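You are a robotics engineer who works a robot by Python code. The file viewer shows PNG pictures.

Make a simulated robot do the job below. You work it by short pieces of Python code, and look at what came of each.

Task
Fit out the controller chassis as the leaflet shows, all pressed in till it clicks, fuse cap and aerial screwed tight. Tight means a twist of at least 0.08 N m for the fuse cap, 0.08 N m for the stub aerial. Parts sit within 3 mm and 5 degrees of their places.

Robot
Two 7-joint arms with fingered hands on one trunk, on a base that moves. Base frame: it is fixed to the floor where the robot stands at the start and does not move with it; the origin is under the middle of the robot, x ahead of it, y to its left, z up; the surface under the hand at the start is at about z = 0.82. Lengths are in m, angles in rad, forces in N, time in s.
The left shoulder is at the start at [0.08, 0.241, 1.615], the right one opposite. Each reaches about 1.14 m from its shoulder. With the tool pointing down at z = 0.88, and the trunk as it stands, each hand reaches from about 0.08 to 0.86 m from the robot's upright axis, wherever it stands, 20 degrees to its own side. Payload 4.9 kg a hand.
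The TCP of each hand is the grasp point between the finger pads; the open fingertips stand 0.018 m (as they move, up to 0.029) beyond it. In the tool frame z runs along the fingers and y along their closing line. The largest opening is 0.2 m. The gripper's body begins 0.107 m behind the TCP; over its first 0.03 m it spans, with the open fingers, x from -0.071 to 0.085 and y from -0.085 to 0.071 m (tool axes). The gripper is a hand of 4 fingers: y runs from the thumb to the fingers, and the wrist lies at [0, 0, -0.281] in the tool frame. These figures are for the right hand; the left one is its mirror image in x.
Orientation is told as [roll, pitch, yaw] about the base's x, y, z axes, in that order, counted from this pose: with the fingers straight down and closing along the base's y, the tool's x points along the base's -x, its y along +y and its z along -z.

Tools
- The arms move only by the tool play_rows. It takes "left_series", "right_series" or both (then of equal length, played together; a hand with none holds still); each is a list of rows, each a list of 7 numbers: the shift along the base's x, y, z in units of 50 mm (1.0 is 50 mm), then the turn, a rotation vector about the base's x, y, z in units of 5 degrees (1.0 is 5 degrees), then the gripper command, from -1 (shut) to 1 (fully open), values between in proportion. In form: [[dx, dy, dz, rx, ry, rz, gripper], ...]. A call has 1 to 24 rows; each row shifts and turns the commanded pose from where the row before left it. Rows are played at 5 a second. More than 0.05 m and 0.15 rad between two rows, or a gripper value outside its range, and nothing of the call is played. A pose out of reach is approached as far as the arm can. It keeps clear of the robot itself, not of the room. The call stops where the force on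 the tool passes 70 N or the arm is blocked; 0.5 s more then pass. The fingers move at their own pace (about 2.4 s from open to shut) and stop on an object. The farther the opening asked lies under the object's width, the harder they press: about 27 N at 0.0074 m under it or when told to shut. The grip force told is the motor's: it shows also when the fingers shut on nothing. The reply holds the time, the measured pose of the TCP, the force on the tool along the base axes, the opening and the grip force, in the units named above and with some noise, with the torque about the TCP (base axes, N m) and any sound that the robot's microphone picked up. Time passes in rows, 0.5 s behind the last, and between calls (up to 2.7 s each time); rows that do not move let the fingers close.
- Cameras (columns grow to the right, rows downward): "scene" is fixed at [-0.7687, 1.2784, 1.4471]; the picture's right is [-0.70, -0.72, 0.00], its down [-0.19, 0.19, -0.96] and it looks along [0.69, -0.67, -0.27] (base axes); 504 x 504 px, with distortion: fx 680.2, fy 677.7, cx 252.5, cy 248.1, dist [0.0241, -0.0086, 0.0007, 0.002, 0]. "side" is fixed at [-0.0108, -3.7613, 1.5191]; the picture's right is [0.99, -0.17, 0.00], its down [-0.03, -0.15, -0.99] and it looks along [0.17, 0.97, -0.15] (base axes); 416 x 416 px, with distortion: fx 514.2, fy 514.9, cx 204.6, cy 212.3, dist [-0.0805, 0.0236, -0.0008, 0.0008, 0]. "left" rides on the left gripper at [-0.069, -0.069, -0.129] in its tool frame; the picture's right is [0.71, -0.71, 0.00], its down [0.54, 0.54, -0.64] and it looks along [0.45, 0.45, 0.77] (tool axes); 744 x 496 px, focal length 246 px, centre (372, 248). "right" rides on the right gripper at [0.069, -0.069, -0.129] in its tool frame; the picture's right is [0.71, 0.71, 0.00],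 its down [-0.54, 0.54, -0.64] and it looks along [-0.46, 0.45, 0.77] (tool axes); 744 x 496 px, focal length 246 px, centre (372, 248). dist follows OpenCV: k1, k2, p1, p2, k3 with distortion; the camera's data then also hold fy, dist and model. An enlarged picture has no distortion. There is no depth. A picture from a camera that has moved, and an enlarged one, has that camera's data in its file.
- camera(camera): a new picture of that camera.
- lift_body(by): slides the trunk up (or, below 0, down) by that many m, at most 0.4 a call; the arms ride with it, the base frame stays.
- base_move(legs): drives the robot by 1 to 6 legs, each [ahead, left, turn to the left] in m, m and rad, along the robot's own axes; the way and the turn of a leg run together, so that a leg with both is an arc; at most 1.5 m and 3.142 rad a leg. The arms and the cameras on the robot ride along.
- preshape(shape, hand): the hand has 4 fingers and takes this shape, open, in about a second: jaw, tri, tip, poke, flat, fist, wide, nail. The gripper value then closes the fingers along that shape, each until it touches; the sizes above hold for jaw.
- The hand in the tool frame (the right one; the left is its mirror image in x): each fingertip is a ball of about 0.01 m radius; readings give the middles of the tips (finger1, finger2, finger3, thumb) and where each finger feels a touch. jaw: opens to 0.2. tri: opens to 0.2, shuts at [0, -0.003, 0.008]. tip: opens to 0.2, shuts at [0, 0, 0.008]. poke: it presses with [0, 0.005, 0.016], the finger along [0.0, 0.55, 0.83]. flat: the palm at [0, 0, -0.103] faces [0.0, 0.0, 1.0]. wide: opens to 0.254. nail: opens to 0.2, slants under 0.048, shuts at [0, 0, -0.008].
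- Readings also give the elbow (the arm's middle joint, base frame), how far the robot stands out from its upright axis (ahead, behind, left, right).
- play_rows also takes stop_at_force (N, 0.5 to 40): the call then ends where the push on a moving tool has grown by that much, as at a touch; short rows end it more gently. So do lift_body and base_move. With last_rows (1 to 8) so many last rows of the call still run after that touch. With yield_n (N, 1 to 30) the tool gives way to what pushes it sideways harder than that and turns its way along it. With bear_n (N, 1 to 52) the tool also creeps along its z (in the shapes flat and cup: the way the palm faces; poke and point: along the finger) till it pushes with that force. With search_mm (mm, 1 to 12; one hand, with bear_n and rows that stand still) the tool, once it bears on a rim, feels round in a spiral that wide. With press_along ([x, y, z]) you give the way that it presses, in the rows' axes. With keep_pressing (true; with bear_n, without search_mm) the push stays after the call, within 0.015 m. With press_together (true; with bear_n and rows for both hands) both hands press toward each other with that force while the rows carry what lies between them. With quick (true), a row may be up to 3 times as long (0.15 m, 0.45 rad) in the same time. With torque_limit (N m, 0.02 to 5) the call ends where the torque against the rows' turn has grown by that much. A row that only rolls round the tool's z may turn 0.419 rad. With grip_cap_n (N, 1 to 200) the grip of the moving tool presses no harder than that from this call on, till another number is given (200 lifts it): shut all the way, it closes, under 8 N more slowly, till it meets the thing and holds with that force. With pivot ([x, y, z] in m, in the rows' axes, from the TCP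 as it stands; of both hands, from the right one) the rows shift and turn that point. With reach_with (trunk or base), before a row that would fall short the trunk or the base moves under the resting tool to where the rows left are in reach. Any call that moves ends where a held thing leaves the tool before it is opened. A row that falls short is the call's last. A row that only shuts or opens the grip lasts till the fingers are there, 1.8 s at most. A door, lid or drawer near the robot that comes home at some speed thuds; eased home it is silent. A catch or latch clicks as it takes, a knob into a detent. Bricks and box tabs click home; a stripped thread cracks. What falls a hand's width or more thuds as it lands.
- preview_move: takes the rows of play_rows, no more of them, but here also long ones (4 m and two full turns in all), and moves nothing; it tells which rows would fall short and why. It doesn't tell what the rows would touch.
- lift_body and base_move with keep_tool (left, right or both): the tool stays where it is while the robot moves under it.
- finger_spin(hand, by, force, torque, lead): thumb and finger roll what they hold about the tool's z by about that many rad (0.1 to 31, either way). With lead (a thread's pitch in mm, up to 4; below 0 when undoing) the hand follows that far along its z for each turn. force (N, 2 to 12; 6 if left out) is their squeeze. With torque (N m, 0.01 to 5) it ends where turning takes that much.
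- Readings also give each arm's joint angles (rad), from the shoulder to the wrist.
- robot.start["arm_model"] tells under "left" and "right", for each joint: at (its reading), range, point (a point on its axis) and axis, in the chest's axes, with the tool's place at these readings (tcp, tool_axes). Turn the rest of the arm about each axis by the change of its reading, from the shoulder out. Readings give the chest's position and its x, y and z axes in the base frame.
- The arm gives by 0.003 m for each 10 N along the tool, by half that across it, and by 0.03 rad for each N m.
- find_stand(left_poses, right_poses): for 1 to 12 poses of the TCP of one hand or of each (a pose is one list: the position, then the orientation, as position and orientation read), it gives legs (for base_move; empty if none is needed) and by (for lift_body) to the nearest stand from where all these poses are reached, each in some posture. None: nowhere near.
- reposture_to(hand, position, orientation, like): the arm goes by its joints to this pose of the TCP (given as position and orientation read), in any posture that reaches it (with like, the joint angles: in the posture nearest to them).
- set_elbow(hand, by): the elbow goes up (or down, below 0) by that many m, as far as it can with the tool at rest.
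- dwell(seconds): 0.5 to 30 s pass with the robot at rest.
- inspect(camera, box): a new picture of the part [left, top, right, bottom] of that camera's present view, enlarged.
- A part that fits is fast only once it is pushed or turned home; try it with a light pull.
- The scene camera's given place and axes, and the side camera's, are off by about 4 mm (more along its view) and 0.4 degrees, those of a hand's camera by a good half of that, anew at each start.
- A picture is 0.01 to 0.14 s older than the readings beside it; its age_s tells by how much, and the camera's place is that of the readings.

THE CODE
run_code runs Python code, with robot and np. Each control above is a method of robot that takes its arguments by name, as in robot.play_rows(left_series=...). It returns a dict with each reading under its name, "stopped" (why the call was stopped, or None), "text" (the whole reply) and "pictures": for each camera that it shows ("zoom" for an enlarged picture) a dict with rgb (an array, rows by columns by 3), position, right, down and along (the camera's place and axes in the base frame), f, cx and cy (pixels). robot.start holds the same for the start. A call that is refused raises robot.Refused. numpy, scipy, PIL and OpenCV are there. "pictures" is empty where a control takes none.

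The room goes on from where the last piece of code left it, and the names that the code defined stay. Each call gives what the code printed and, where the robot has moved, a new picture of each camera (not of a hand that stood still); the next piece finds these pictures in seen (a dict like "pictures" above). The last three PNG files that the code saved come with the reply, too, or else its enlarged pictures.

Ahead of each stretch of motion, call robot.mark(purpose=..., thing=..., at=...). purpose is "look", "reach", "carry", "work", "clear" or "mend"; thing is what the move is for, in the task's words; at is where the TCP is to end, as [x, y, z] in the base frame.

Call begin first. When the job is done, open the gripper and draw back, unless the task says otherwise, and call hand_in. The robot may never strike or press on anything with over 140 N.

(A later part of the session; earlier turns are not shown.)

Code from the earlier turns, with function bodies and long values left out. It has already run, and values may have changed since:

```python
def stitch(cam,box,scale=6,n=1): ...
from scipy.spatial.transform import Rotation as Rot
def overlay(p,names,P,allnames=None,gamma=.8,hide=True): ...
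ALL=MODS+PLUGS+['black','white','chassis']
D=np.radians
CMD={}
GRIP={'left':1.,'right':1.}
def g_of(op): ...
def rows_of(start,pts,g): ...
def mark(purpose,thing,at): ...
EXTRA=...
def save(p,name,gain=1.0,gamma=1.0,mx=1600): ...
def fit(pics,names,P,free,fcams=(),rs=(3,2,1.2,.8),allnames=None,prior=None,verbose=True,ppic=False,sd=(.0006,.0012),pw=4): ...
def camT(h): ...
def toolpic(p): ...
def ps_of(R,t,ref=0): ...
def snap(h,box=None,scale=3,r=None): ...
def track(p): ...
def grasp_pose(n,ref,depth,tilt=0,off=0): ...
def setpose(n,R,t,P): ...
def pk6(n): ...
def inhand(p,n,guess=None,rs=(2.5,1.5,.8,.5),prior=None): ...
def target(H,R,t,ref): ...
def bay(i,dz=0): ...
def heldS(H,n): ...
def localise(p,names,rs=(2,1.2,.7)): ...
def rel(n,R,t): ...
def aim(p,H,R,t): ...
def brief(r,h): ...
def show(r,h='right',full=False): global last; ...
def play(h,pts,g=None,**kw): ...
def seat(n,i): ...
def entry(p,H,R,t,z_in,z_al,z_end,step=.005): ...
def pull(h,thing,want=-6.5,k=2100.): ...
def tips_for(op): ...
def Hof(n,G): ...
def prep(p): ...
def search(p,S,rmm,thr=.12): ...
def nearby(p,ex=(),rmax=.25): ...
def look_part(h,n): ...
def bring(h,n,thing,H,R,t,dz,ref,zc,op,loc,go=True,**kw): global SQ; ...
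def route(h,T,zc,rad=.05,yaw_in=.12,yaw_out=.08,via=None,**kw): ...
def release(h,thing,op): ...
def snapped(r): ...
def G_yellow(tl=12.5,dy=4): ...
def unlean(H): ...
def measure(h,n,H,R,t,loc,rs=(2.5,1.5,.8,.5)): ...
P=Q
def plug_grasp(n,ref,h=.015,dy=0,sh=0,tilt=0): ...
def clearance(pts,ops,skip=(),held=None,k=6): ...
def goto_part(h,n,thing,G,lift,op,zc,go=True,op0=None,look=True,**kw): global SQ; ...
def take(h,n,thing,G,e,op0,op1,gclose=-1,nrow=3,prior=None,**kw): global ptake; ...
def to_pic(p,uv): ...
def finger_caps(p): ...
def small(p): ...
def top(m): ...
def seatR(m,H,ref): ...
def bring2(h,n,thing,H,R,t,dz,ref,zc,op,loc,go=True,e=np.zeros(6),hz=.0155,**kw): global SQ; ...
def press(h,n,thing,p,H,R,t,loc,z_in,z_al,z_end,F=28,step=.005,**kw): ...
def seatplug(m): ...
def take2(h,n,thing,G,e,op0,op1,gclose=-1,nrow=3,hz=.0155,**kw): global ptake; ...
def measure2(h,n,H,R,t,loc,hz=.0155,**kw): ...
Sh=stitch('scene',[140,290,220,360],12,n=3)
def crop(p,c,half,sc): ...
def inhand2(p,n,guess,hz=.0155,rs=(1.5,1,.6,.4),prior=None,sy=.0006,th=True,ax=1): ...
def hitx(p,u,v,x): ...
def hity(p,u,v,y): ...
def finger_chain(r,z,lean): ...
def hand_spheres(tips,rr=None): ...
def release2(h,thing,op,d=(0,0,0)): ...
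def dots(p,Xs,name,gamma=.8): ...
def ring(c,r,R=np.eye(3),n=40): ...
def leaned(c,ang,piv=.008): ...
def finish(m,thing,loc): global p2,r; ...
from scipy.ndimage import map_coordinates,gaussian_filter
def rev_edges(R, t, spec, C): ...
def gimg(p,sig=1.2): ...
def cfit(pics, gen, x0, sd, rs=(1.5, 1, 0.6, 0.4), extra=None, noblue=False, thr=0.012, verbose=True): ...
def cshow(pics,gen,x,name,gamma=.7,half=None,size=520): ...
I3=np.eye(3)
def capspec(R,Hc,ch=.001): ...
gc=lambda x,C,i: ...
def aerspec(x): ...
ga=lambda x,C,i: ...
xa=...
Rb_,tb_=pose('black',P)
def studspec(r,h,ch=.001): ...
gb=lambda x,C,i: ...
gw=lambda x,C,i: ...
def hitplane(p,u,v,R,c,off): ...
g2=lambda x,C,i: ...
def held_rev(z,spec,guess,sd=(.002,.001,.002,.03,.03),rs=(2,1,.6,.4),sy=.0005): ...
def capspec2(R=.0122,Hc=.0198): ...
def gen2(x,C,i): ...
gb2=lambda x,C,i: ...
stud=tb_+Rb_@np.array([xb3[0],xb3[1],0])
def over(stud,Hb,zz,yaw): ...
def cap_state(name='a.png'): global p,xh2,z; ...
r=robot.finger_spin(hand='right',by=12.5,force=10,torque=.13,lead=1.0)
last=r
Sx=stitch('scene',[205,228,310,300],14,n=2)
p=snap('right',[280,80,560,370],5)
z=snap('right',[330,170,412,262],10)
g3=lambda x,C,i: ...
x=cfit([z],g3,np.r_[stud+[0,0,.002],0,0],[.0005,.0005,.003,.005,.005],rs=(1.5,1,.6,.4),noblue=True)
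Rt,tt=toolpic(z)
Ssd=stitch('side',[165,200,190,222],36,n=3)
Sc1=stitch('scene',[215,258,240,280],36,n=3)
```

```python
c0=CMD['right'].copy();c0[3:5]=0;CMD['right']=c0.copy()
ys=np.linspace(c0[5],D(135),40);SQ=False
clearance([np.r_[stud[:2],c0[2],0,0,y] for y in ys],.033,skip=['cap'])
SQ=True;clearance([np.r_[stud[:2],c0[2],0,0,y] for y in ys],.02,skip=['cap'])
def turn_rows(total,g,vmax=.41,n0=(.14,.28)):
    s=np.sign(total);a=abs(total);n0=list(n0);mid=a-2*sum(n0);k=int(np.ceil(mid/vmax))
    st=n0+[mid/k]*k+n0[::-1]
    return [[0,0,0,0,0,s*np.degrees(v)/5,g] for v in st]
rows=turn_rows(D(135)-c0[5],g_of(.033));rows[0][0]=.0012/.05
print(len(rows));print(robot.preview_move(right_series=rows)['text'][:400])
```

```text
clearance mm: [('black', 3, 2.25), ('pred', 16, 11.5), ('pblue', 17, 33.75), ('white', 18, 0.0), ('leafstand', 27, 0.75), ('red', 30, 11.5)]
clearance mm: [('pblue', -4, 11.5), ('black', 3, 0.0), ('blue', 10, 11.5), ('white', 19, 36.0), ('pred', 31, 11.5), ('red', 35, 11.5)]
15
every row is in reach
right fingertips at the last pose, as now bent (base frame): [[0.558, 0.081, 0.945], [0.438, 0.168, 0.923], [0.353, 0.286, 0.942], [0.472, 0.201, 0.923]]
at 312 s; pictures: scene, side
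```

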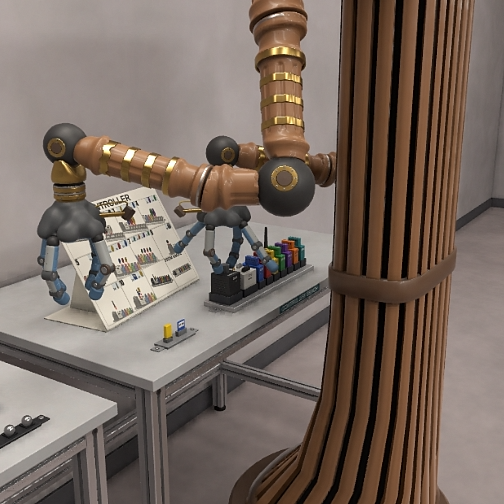

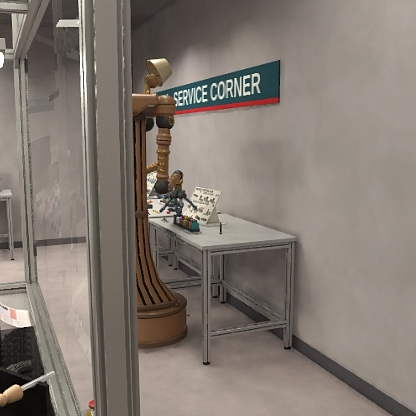

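```python
def do_rows(rows,h='right',**kw):
    global last
    r=robot.play_rows(**{h+'_series':rows},**kw);last=r;show(r,h)
    print('    j',r[h+'_joint angles'],'tips',r[h+'_fingertips'])
    GRIP[h]=rows[-1][6]
    return r
rows=turn_rows(D(85)-c0[5],g_of(.033));rows[0][0]=.0012/.05
mark('work','fuse cap',stud+[0,0,.0217])
r=do_rows(rows)
CMD['right']=c0+[.0012,0,0,0,0,0];CMD['right'][5]=D(85)
p=snap('right',[150,0,600,340],4);localise(p,['chassis','black']);Rt,tt=toolpic(p);print('tool - stud',(tt-stud).round(4),ps_of(Rt,tt,D(85))[3:].round(3))
save(overlay(p,['black','white'],P,ALL,gamma=.6),'a.png',mx=1000)
```

```text
t 314.8 | pos [0.4553 0.1848 0.9322] ori [ 0.17  0.46 85.37] F [0.3, -0.3, -0.4] meanF None T [-0.03, 0.01, -0.01] open 0.0346 grip 0.0
    j [-0.784, -0.108, -0.215, 1.892, -0.024, -1.791, -1.848] tips [[0.1461, 0.0004, -0.0136], [0.0, 0.026, 0.0073], [-0.1453, 0.0006, -0.0131], [0.0001, -0.0269, 0.008]]
0 right [-0.5 -0.8 -0.6  0.8 -0.4  1.3] chassis:129/0.5 black:78/0.7
tool - stud [ 0.0004 -0.      0.0222] [0.001 0.006 1.488]
at 315 s; pictures: scene, right, side, a.png
```

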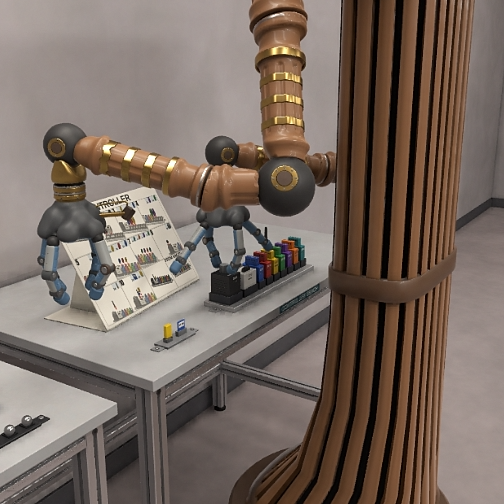

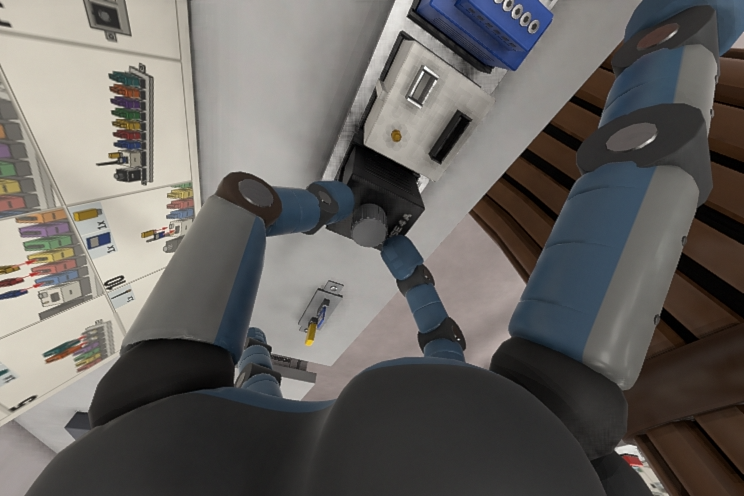

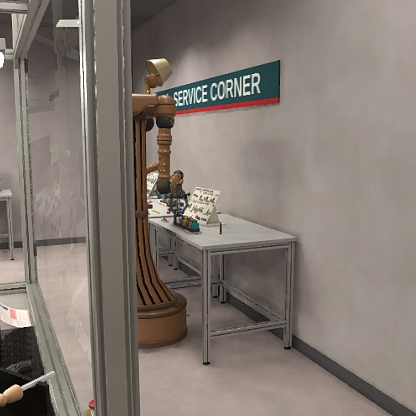

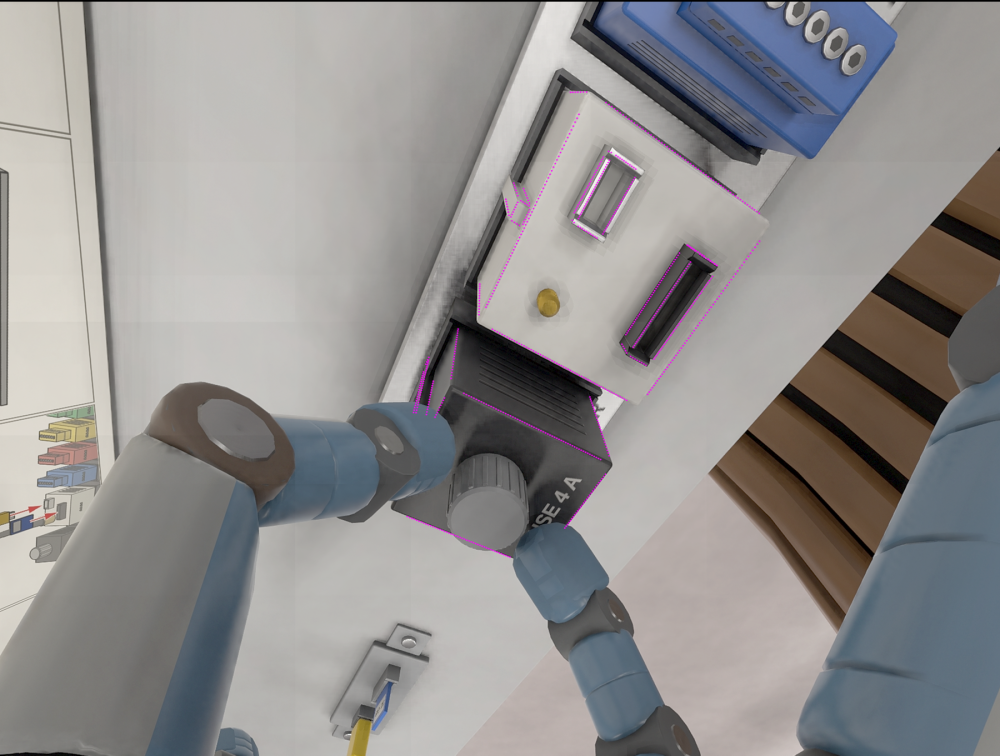

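```python
pW2=snap('right',[355,25,505,190],8);pW2['d']=p['d'];pW2['T']=p['T']
r=do_rows([[0,0,0,0,0,0,-1]],grip_cap_n=12)
rows=[[0,0,0,0,0,-np.degrees(v)/5,-1] for v in [.12]+[.2]*12]
r=do_rows(rows,torque_limit=.13)
print(r['stopped'])
```

```text
t 316.3 | pos [0.455  0.1848 0.932 ] ori [ 0.17  0.4  84.97] F [-1.3, 0.9, 0.8] meanF [-0.44, 0.01, 0.29] T [-0.01, 0.0, 0.0] open 0.0197 grip 11.7
    > right_touch: [-, [0.0003, 0.0122, 0.0079], -, [0.0005, -0.0114, 0.0079]]
    j [-0.784, -0.108, -0.215, 1.892, -0.024, -1.791, -1.845] tips [[0.1342, -0.0001, -0.0031], [-0.0001, 0.0184, 0.0076], [-0.131, -0.0001, -0.0015], [-0.0004, -0.0181, 0.0069]]
t 319.3 | pos [0.4549 0.1849 0.9301] ori [ -0.17   0.   -59.76] F [-1.5, -0.9, 0.4] meanF None T [-0.02, 0.04, -0.01] open 0.0193 grip 11.8
    > right_touch: [-, [-0.0002, 0.0109, 0.0081], -, [-0.0004, -0.0117, 0.0084]]
    j [-0.588, -0.117, -0.389, 1.894, -0.044, -1.784, 0.656] tips [[0.1161, -0.0009, 0.006], [0.0004, 0.0179, 0.0077], [-0.1295, 0.0008, -0.0001], [-0.0002, -0.0183, 0.0082]]
None
at 319 s; pictures: scene, right, side, 1522_zoom.png, 1523_zoom.png, 1524_zoom.png
```

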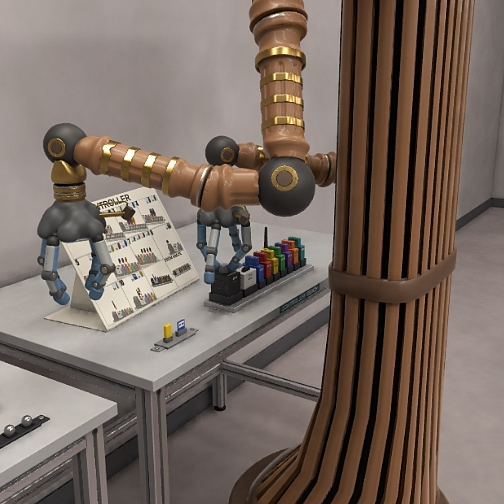

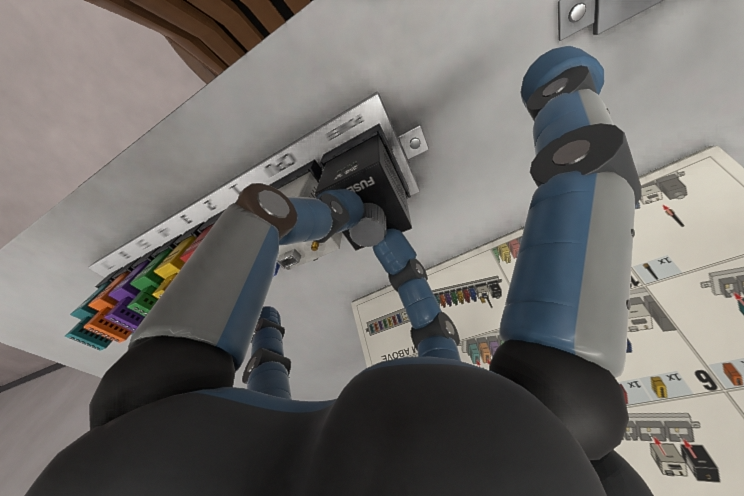

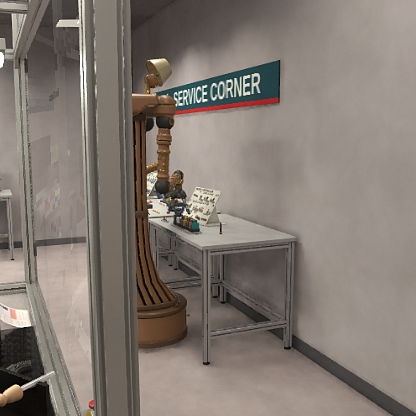

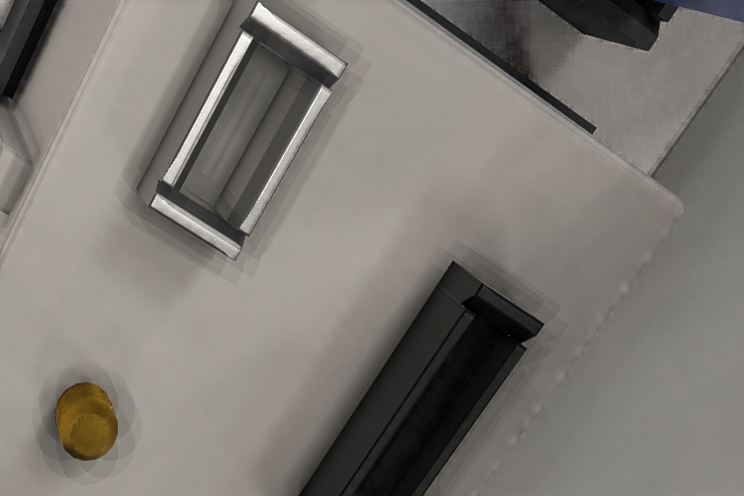

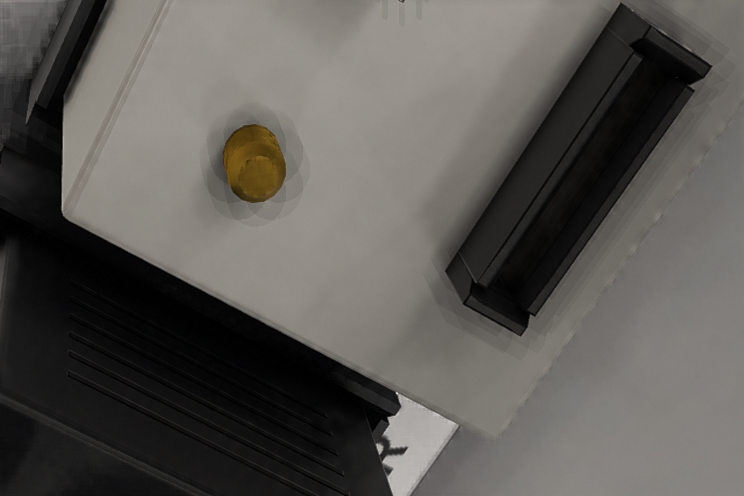

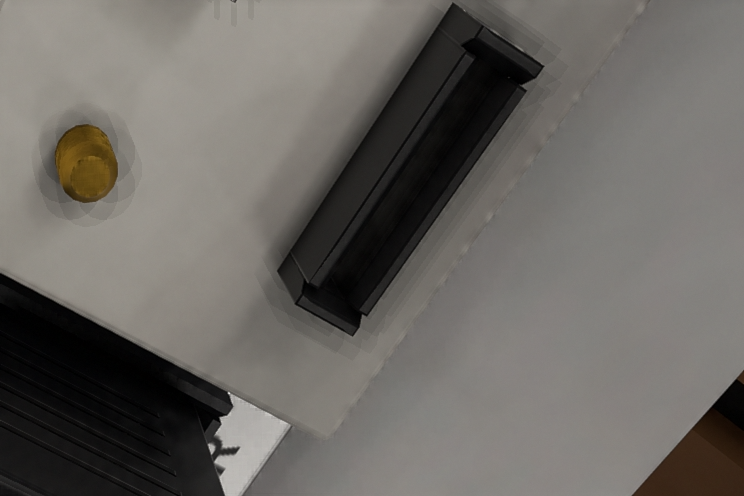

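```python
CMD['right'][5]=D(85)-2.52
Sc2=stitch('scene',[215,258,240,280],36,n=3);Sc2['cam']='scene';Sc2['R0']=Sh['R0']
dots(Sc2,ring(stud,.0122)+ring(stud+[0,0,.02],.0112),'c.png',gamma=.5)
p=snap('right',[150,0,600,340],4);localise(p,['chassis','black']);Rt,tt=toolpic(p);print('tool - stud',(tt-stud).round(4))
z=snap('right',[330,170,412,262],10);z['d']=p['d'];z['T']=p['T']
x=cfit([z],g3,np.r_[stud+[0,0,.001],0,0],[.0003,.0003,.003,.005,.005],rs=(1.5,1,.6,.4),noblue=True);print((x[:3]-stud).round(4),x[3:])
cshow([z],g3,x,'a.png',size=600,gamma=.55)
```

```text
0 right [ 0.3  1.7  0.3 -0.7 -0.9  0.7] chassis:191/0.8 black:58/1.6
tool - stud [0.0002 0.0008 0.0218]
n/rms mm [(48, 0.15)]
[-0.0004  0.0005  0.0026] [-0.0016 -0.0726]
at 319 s; pictures: c.png, a.png
```

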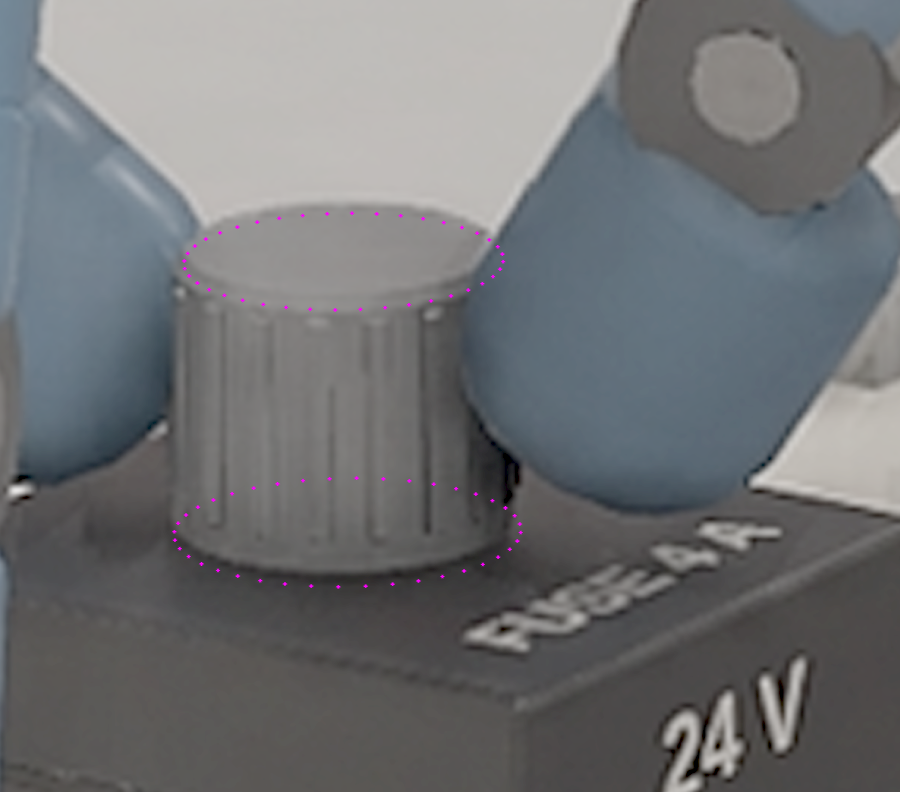

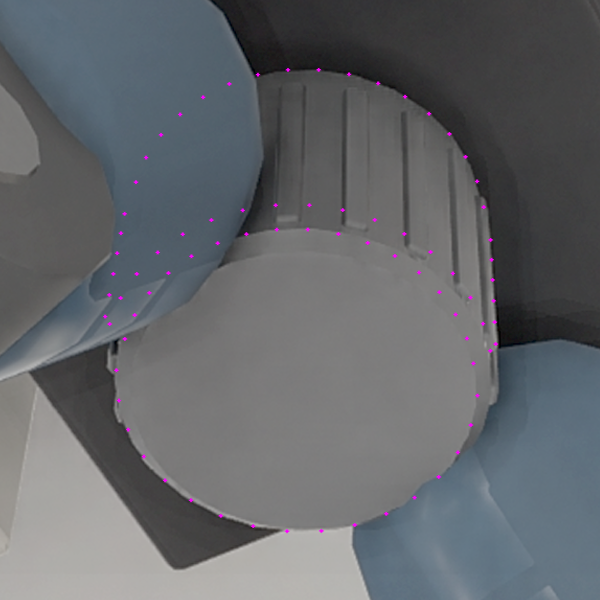

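```python
def rot_row(v,g): return [0,0,0,0,0,np.degrees(v)/5,g]
r=do_rows([rot_row(0,g_of(.032))])
tp=np.array(r['right_fingertips'])
if tp[2,2]>-.006:
    r=do_rows([rot_row(0,g_of(.032))]*2);tp=np.array(r['right_fingertips'])
if tp[2,2]<=-.006:
    r=do_rows([rot_row(-.14,g_of(.032)),rot_row(-.3,g_of(.032)),rot_row(-.17,g_of(.032)),rot_row(0,-1)],grip_cap_n=12);CMD['right'][5]-=.61
    r=do_rows([rot_row(-v,-1) for v in [.1]+[.14]*13],torque_limit=.13)
    print(r['stopped'])
```

```text
t 320.8 | pos [0.4552 0.1851 0.9306] ori [ -0.06   0.11 -59.47] F [-0.1, 0.3, -0.2] meanF [-0.32, -0.27, -0.21] T [-0.01, 0.03, -0.02] open 0.0327 grip 0.0
    j [-0.59, -0.117, -0.389, 1.895, -0.044, -1.784, 0.651] tips [[0.1444, 0.0012, -0.0115], [-0.0005, 0.0256, 0.0075], [-0.1451, -0.0002, -0.0129], [-0.0001, -0.0261, 0.0076]]
t 322.9 | pos [0.4552 0.1847 0.9297] ori [  0.11   0.   -94.37] F [0.0, 0.6, 0.6] meanF None T [0.02, -0.01, -0.01] open 0.0186 grip 12.4
    > right_touch: [-, [0.0004, 0.0109, 0.0083], -, [-0.0002, -0.0121, 0.0087]]
    j [-0.539, -0.122, -0.435, 1.894, -0.054, -1.778, 1.253] tips [[0.1404, 0.0004, -0.0092], [0.0006, 0.0182, 0.0084], [-0.1406, 0.0013, -0.0093], [0.0002, -0.0196, 0.0078]]
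t 326.9 | pos [0.4544 0.1845 0.9301] ori [  0.11   0.06 155.56] F [-0.6, -1.5, -0.4] meanF None T [-0.02, -0.01, 0.0] open 0.019 grip 12.3
    > right_touch: [-, [0.0002, 0.0119, 0.0084], -, [0.0004, -0.0114, 0.008]]
    j [0.164, -0.236, -0.998, 1.894, -0.202, -1.759, 2.998] tips [[0.1158, 0.0, 0.0057], [0.0006, 0.0182, 0.0084], [-0.116, -0.0003, 0.0058], [-0.0003, -0.0182, 0.008]]
None
at 327 s; pictures: scene, right, side
```

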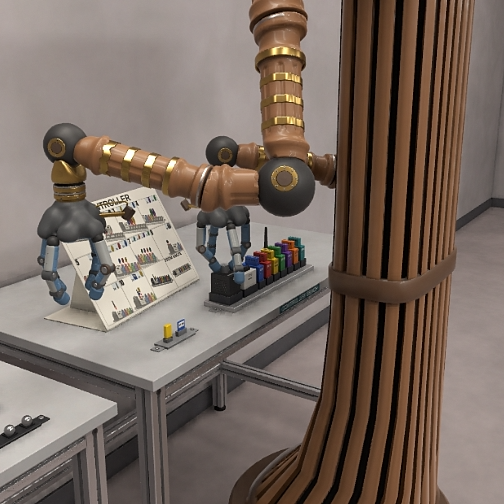

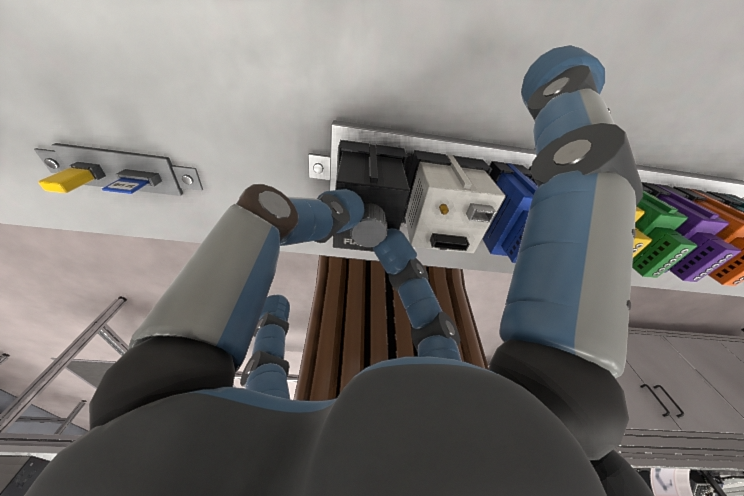

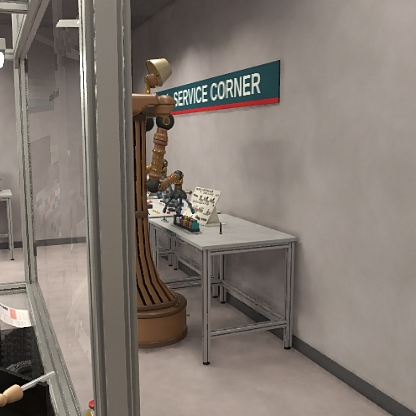

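```python
CMD['right'][5]-=1.92
Sc3=stitch('scene',[215,258,240,280],36,n=3);Sc3['cam']='scene';Sc3['R0']=Sh['R0']
dots(Sc3,ring(stud,.0122)+ring(stud+[0,0,.02],.0112),'c.png',gamma=.5)
p=snap('right',[150,0,600,340],4);localise(p,['chassis','black']);Rt,tt=toolpic(p);print('tool - stud',(tt-stud).round(4))
pW3=snap('right',[400,150,510,265],8);pW3['d']=p['d'];pW3['T']=p['T']
pCard4=snap('right',[20,130,215,215],8);pCard4['d']=p['d'];pCard4['T']=p['T']
save(pCard4,'a.png');save(pW3,'b.png')
print(np.degrees(CMD['right'][5]))
```

```text
0 right [-0.3 -0.1  0.3  0.4  1.6  2. ] chassis:146/0.5 black:102/1.3
tool - stud [-0.0003 -0.      0.0211]
-204.34368654106572
at 327 s; pictures: c.png, a.png, b.png
```

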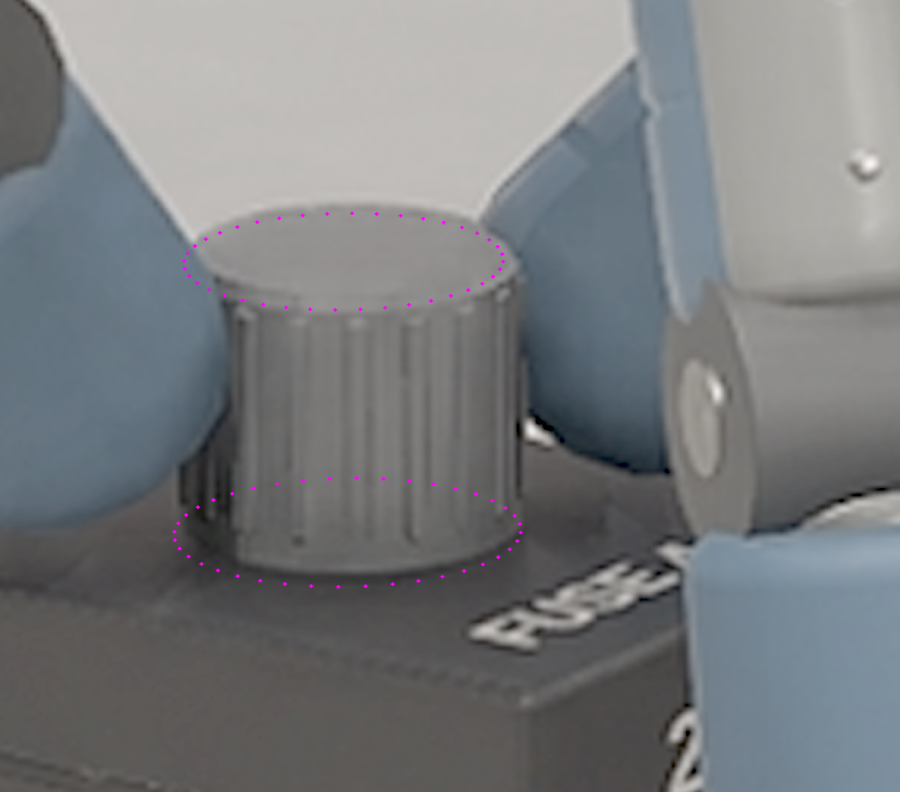

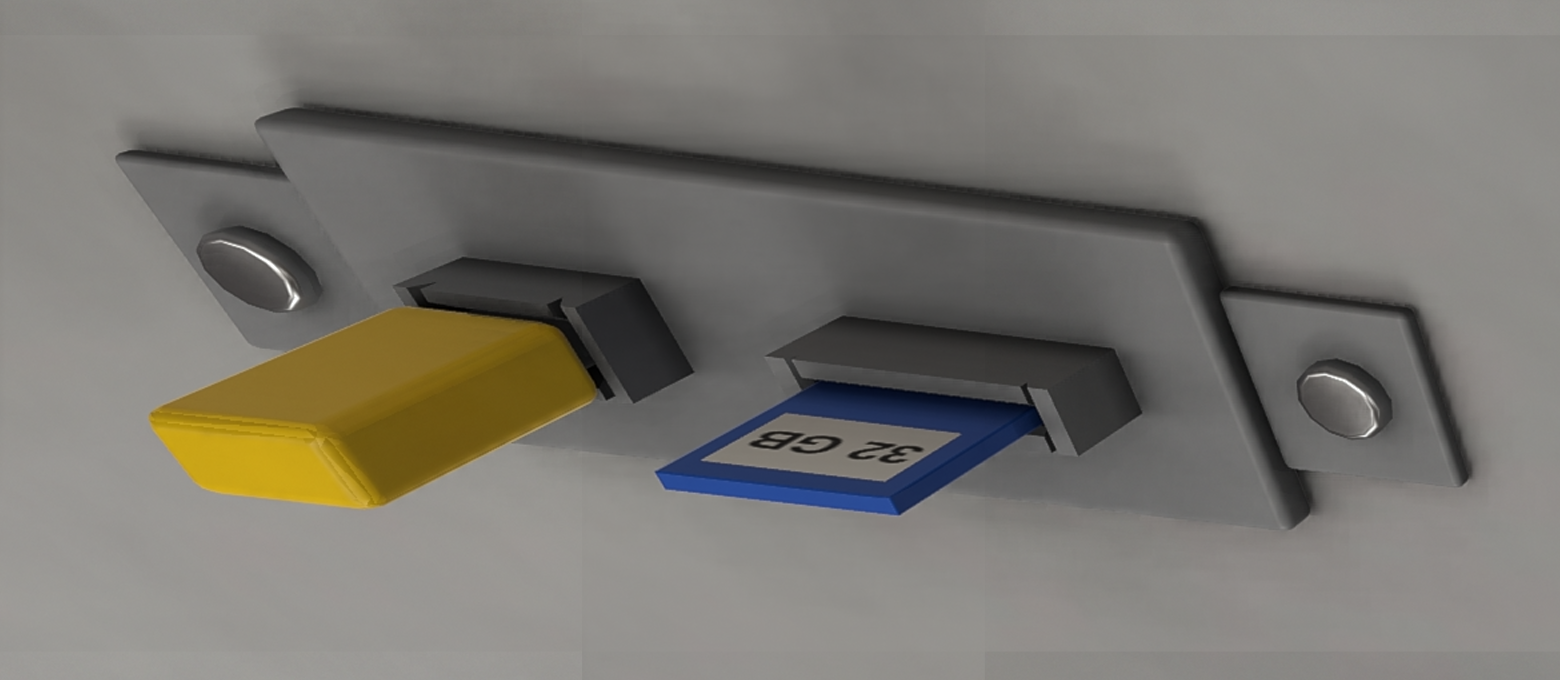

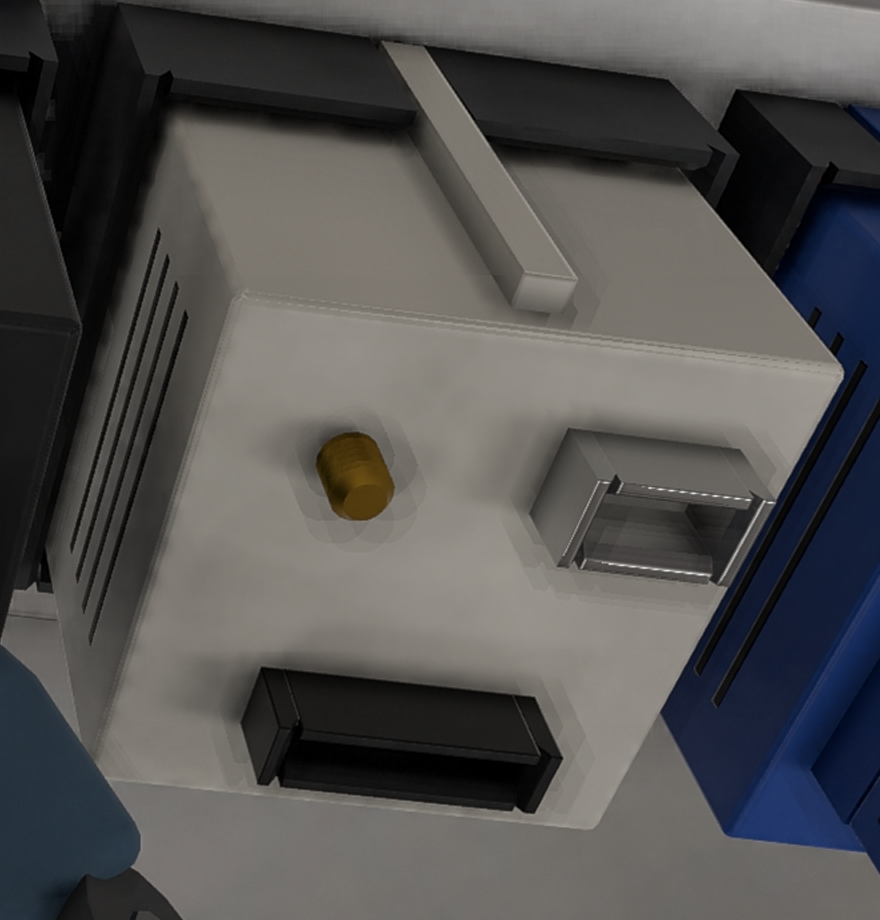

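```python
def prof(p,x0,x1,y0,y1):
    a=p['rgb'][y0:y1,x0:x1].astype(float).mean((1,2));g=np.gradient(gaussian_filter(a,2));k=np.argmax(abs(g));w=abs(g[max(0,k-5):k+6]);return round(y0+(w*np.arange(max(0,k-5),k+6)[:len(w)]).sum()/w.sum(),1)
for nm,s_ in(('1',Sc1),('2',Sc2),('3',Sc3)):
    print(nm,'top',prof(s_,310,370,180,230),'bottom',prof(s_,320,380,545,600),'module edge',prof(s_,420,440,650,710),'usb',prof(s_,800,840,370,410))
save(np.hstack([s_['rgb'][150:700,200:560] for s_ in(Sc1,Sc2,Sc3)]),'a.png',gamma=.5)
Ssd3=stitch('side',[168,210,186,220],50,n=4);save(Ssd3,'b.png',gamma=.6)
z=snap('right',[330,170,412,262],10);z['d']=p['d'];z['T']=p['T']
x=cfit([z],g3,np.r_[stud+[0,0,.0006],0,0],[.0003,.0003,.003,.002,.002],rs=(.7,.5,.3),noblue=True);print((x[:3]-stud).round(4),x[3:])
cshow([z],g3,x,'c.png',size=600,gamma=.55)
```

```text
1 top 199.1 bottom 566.2 module edge 677.0 usb 378.2
2 top 202.8 bottom 571.2 module edge 687.3 usb 384.9
3 top 203.1 bottom 571.5 module edge 669.5 usb 403.5
n/rms mm [(48, 0.14)]
[-0.0001  0.      0.0011] [ 0.0015 -0.0004]
at 327 s; pictures: a.png, b.png, c.png
```

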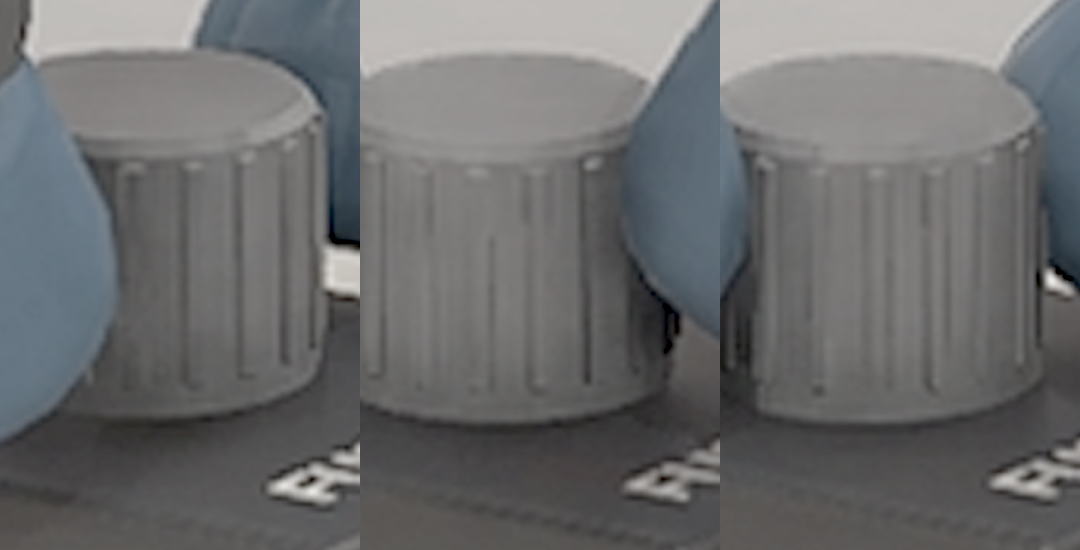

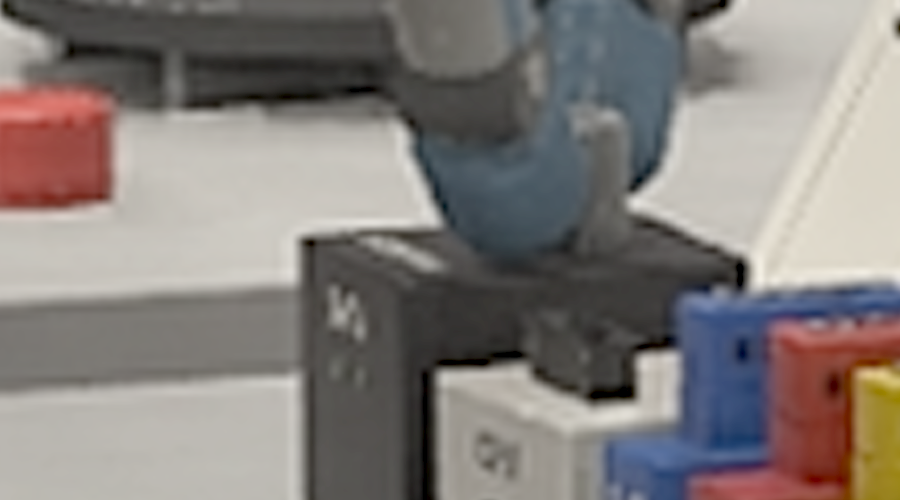

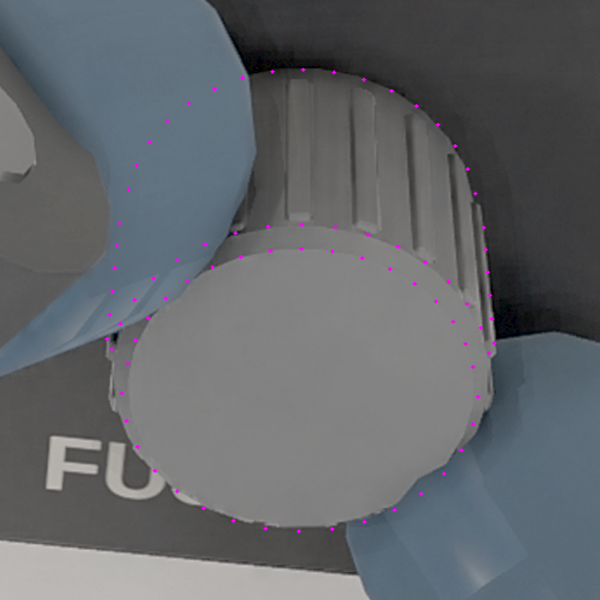

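```python
r=do_rows([rot_row(0,g_of(.032))])
tp=np.array(r['right_fingertips']);assert max(tp[0,2],tp[2,2])<-.006
rows=turn_rows(D(85)-CMD['right'][5],g_of(.032))
r=do_rows(rows+[rot_row(0,-1)],grip_cap_n=12);CMD['right'][5]=D(85)
rows=[rot_row(-v,-1) for v in [.08]+[.12]*20]
for q_ in rows: q_[2]=-.00003/.05
r=do_rows(rows,torque_limit=.13)
print(r['stopped'])
```

```text
t 328.4 | pos [0.4546 0.185  0.9306] ori [  0.06   0.17 155.62] F [0.4, 0.2, 0.5] meanF [-0.13, -0.27, -0.28] T [0.03, 0.02, -0.03] open 0.0313 grip 0.0
    j [0.162, -0.234, -0.998, 1.894, -0.202, -1.759, 2.998] tips [[0.1439, 0.0001, -0.0111], [0.0013, 0.0254, 0.0074], [-0.1421, -0.0001, -0.0101], [0.0005, -0.0251, 0.0078]]
t 333.2 | pos [0.4546 0.1844 0.9301] ori [ 0.11  0.34 84.91] F [0.9, 1.0, 0.3] meanF None T [0.0, -0.01, -0.01] open 0.0183 grip 11.9
    > right_touch: [-, [0.0003, 0.012, 0.0082], -, [-0.0006, -0.0113, 0.0091]]
    j [-0.485, -0.12, -0.482, 1.888, -0.058, -1.785, -1.883] tips [[0.1337, 0.0004, -0.0035], [0.0007, 0.0188, 0.0087], [-0.136, -0.0007, -0.0048], [0.0002, -0.0187, 0.0083]]
t 338.3 | pos [0.4542 0.184  0.9313] ori [  0.    -0.06 -53.51] F [-0.1, -1.5, 0.5] meanF None T [-0.04, -0.01, 0.17] open 0.0183 grip 12.5
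    > right_touch: [-, [0.0028, 0.0118, 0.0075], -, [0.0016, -0.0106, 0.0084]]
    > stopped in row 21 (right hand): the torque grew by the amount asked; the commanded pose is now the measured one
    j [-0.222, -0.148, -0.709, 1.894, -0.098, -1.778, 0.483] tips [[0.1158, 0.0003, 0.0069], [0.0033, 0.0193, 0.0078], [-0.1157, 0.0003, 0.0069], [0.0002, -0.0187, 0.0083]]
stopped in row 21 (right hand): the torque grew by the amount asked; the commanded pose is now the measured one
at 338 s; pictures: scene, right, side
```

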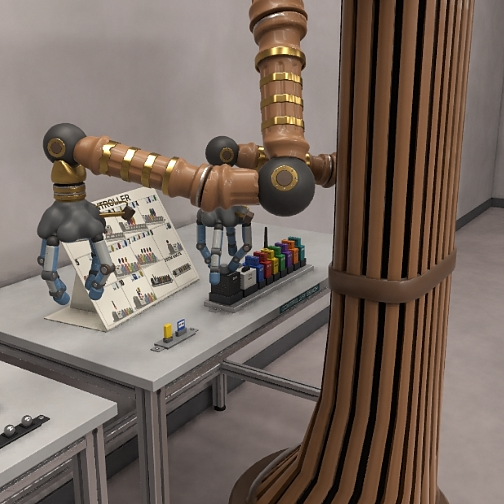

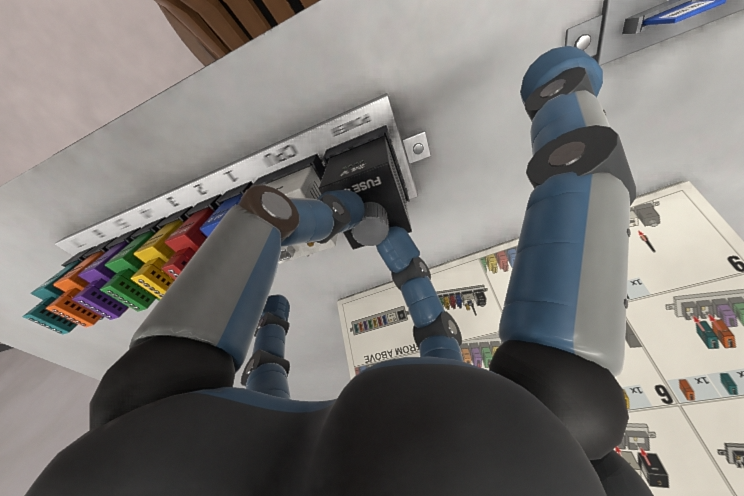

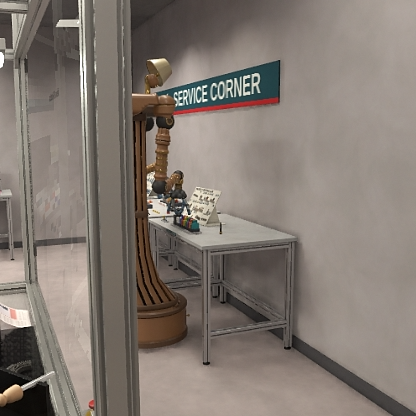

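```python
CMD['right']=np.r_[r['right_position'],r['right_orientation']];print(CMD['right'])
EXTRA['cap']=(Rb_,stud+[0,0,.010],np.array([.0125,.0125,.010]))
Ga=np.array([xa[0],xa[1],P['zt']+.042+.008,0,0,D(40)]);pre=Ga.copy();pre[2]=.90
pts=route('right',pre,.972,rad=.035,yaw_in=0,yaw_out=.02);SQ=False
clearance(pts[1:],.03,k=8);print(np.round(pts,3))
print(robot.preview_move(right_series=rows_of(CMD['right'],pts,0))['text'][:100])
clearance([Ga],.03);SQ='both';clearance([Ga],.008,skip=['aerial'])
```

```text
[ 0.4542  0.184   0.9313  0.     -0.001  -0.934 ]
clearance mm: [('aerial', 7, 13.0), ('cap', 29, 0.0), ('pblue', 34, 1.75), ('pred', 37, 2.75), ('pyellow', 43, 3.5), ('black', 44, 0.0), ('aerialbase', 45, 13.0), ('white', 46, 0.25)]
[[ 0.454  0.184  0.954  0.    -0.001 -0.933]
 [ 0.472  0.155  0.972  0.    -0.001 -0.821]
 [ 0.493  0.121  0.972  0.    -0.001 -0.685]
 [ 0.515  0.087  0.972  0.    -0.001 -0.55 ]
 [ 0.536  0.053  0.972  0.    -0.001 -0.415]
 [ 0.557  0.019  0.972  0.    -0.001 -0.279]
 [ 0.579 -0.015  0.972  0.    -0.001 -0.144]
 [ 0.6   -0.049  0.972  0.    -0.    -0.009]
 [ 0.621 -0.084  0.972  0.    -0.     0.127]
 [ 0.643 -0.118  0.972  0.    -0.     0.262]
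 [ 0.664 -0.152  0.972  0.    -0.     0.398]
 [ 0.685 -0.186  0.972  0.    -0.     0.533]
 [ 0.705 -0.218  0.96   0.    -0.     0.661]
 [ 0.708 -0.223  0.919  0.     0.     0.693]
 [ 0.708 -0.223  0.9    0.     0.     0.698]]
every row is in reach
right fingertips at the last pose, as now bent (base frame): [[0.619, -0.297, 
clearance mm: [('aerial', 7, 0.0), ('aerialbase', 18, 0.0), ('table', 32, 0.0), ('teal', 92, 0.0), ('pteal', 101, 0.0), ('chassis', 104, 0.0)]
clearance mm: [('aerialbase', 16, 0.0), ('table', 32, 0.0), ('teal', 99, 0.0), ('chassis', 106, 0.0), ('pteal', 108, 0.0), ('orange', 116, 0.0)]
at 338 s; pictures: scene, side
```

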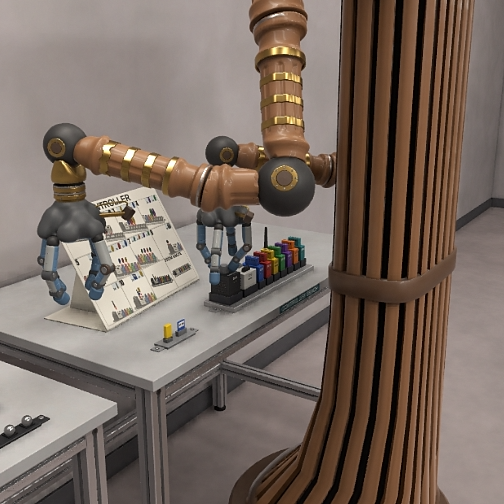

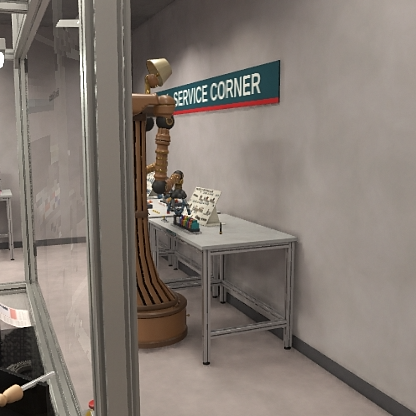

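```python
mark('clear','fuse cap',CMD['right'][:3]+[0,0,.04])
r=do_rows([rot_row(0,g_of(.034))],grip_cap_n=200)
pre=Ga+[0,0,.012,0,0,0]
pts=route('right',pre,.975,rad=.03,yaw_in=0,yaw_out=.02)
mark('reach','stub aerial',Ga[:3])
r=play('right',pts,g=g_of(.034))
z=snap('right',[320,150,430,340],8)
ga2=lambda x,C,i: rev_edges(I3,np.array(x[:3]),aerspec(xa[2:]),C)
x=cfit([z],ga2,[xa[0],xa[1],P['zt']],[.003,.003,.0007],rs=(3,2,1,.6,.4),noblue=True);print(x.round(4))
cshow([z],ga2,x,'a.png',size=900)
Rt,tt=toolpic(z);print(ps_of(Rt,tt,D(40)).round(4),CMD['right'])
Sc4=stitch('scene',[215,258,240,280],36,n=3);Sc4['cam']='scene';Sc4['R0']=Sh['R0']
dots(Sc4,ring(stud,.0122)+ring(stud+[0,0,.02],.0112),'b.png',gamma=.5)
```

```text
t 339.8 | pos [0.4546 0.184  0.9304] ori [ -0.06  -0.06 -53.74] F [0.2, 0.0, 0.4] meanF [0.27, -0.7, 0.07] T [0.01, 0.0, -0.02] open 0.0333 grip 0.1
    j [-0.22, -0.152, -0.705, 1.895, -0.099, -1.777, 0.483] tips [[0.1417, -0.0001, -0.008], [0.0, 0.0266, 0.0079], [-0.1449, 0.0, -0.0114], [0.0001, -0.0262, 0.0078]]
t 343.2 | pos [ 0.7075 -0.2247  0.8833] ori [ 0.23  0.4  39.71] F [-0.3, 0.5, 0.4] meanF None T [0.02, 0.02, 0.0] open 0.0333 grip 0.1
    err mm [-0.6 -2.1 -0.4] j [-0.159, -0.168, 0.374, 1.82, 0.059, -1.672, -2.25] side [0.1398, 0.0009, -0.0081] [-0.1457, -0.0003, -0.0125]
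n/rms mm [(68, 0.11)]
[ 0.7072 -0.2219  0.822 ]
[ 0.7075 -0.224   0.8838  0.0036  0.0074  0.6928] [ 0.7081 -0.2226  0.8837  0.      0.      0.6981]
at 343 s; pictures: scene, right, side, a.png, b.png
```

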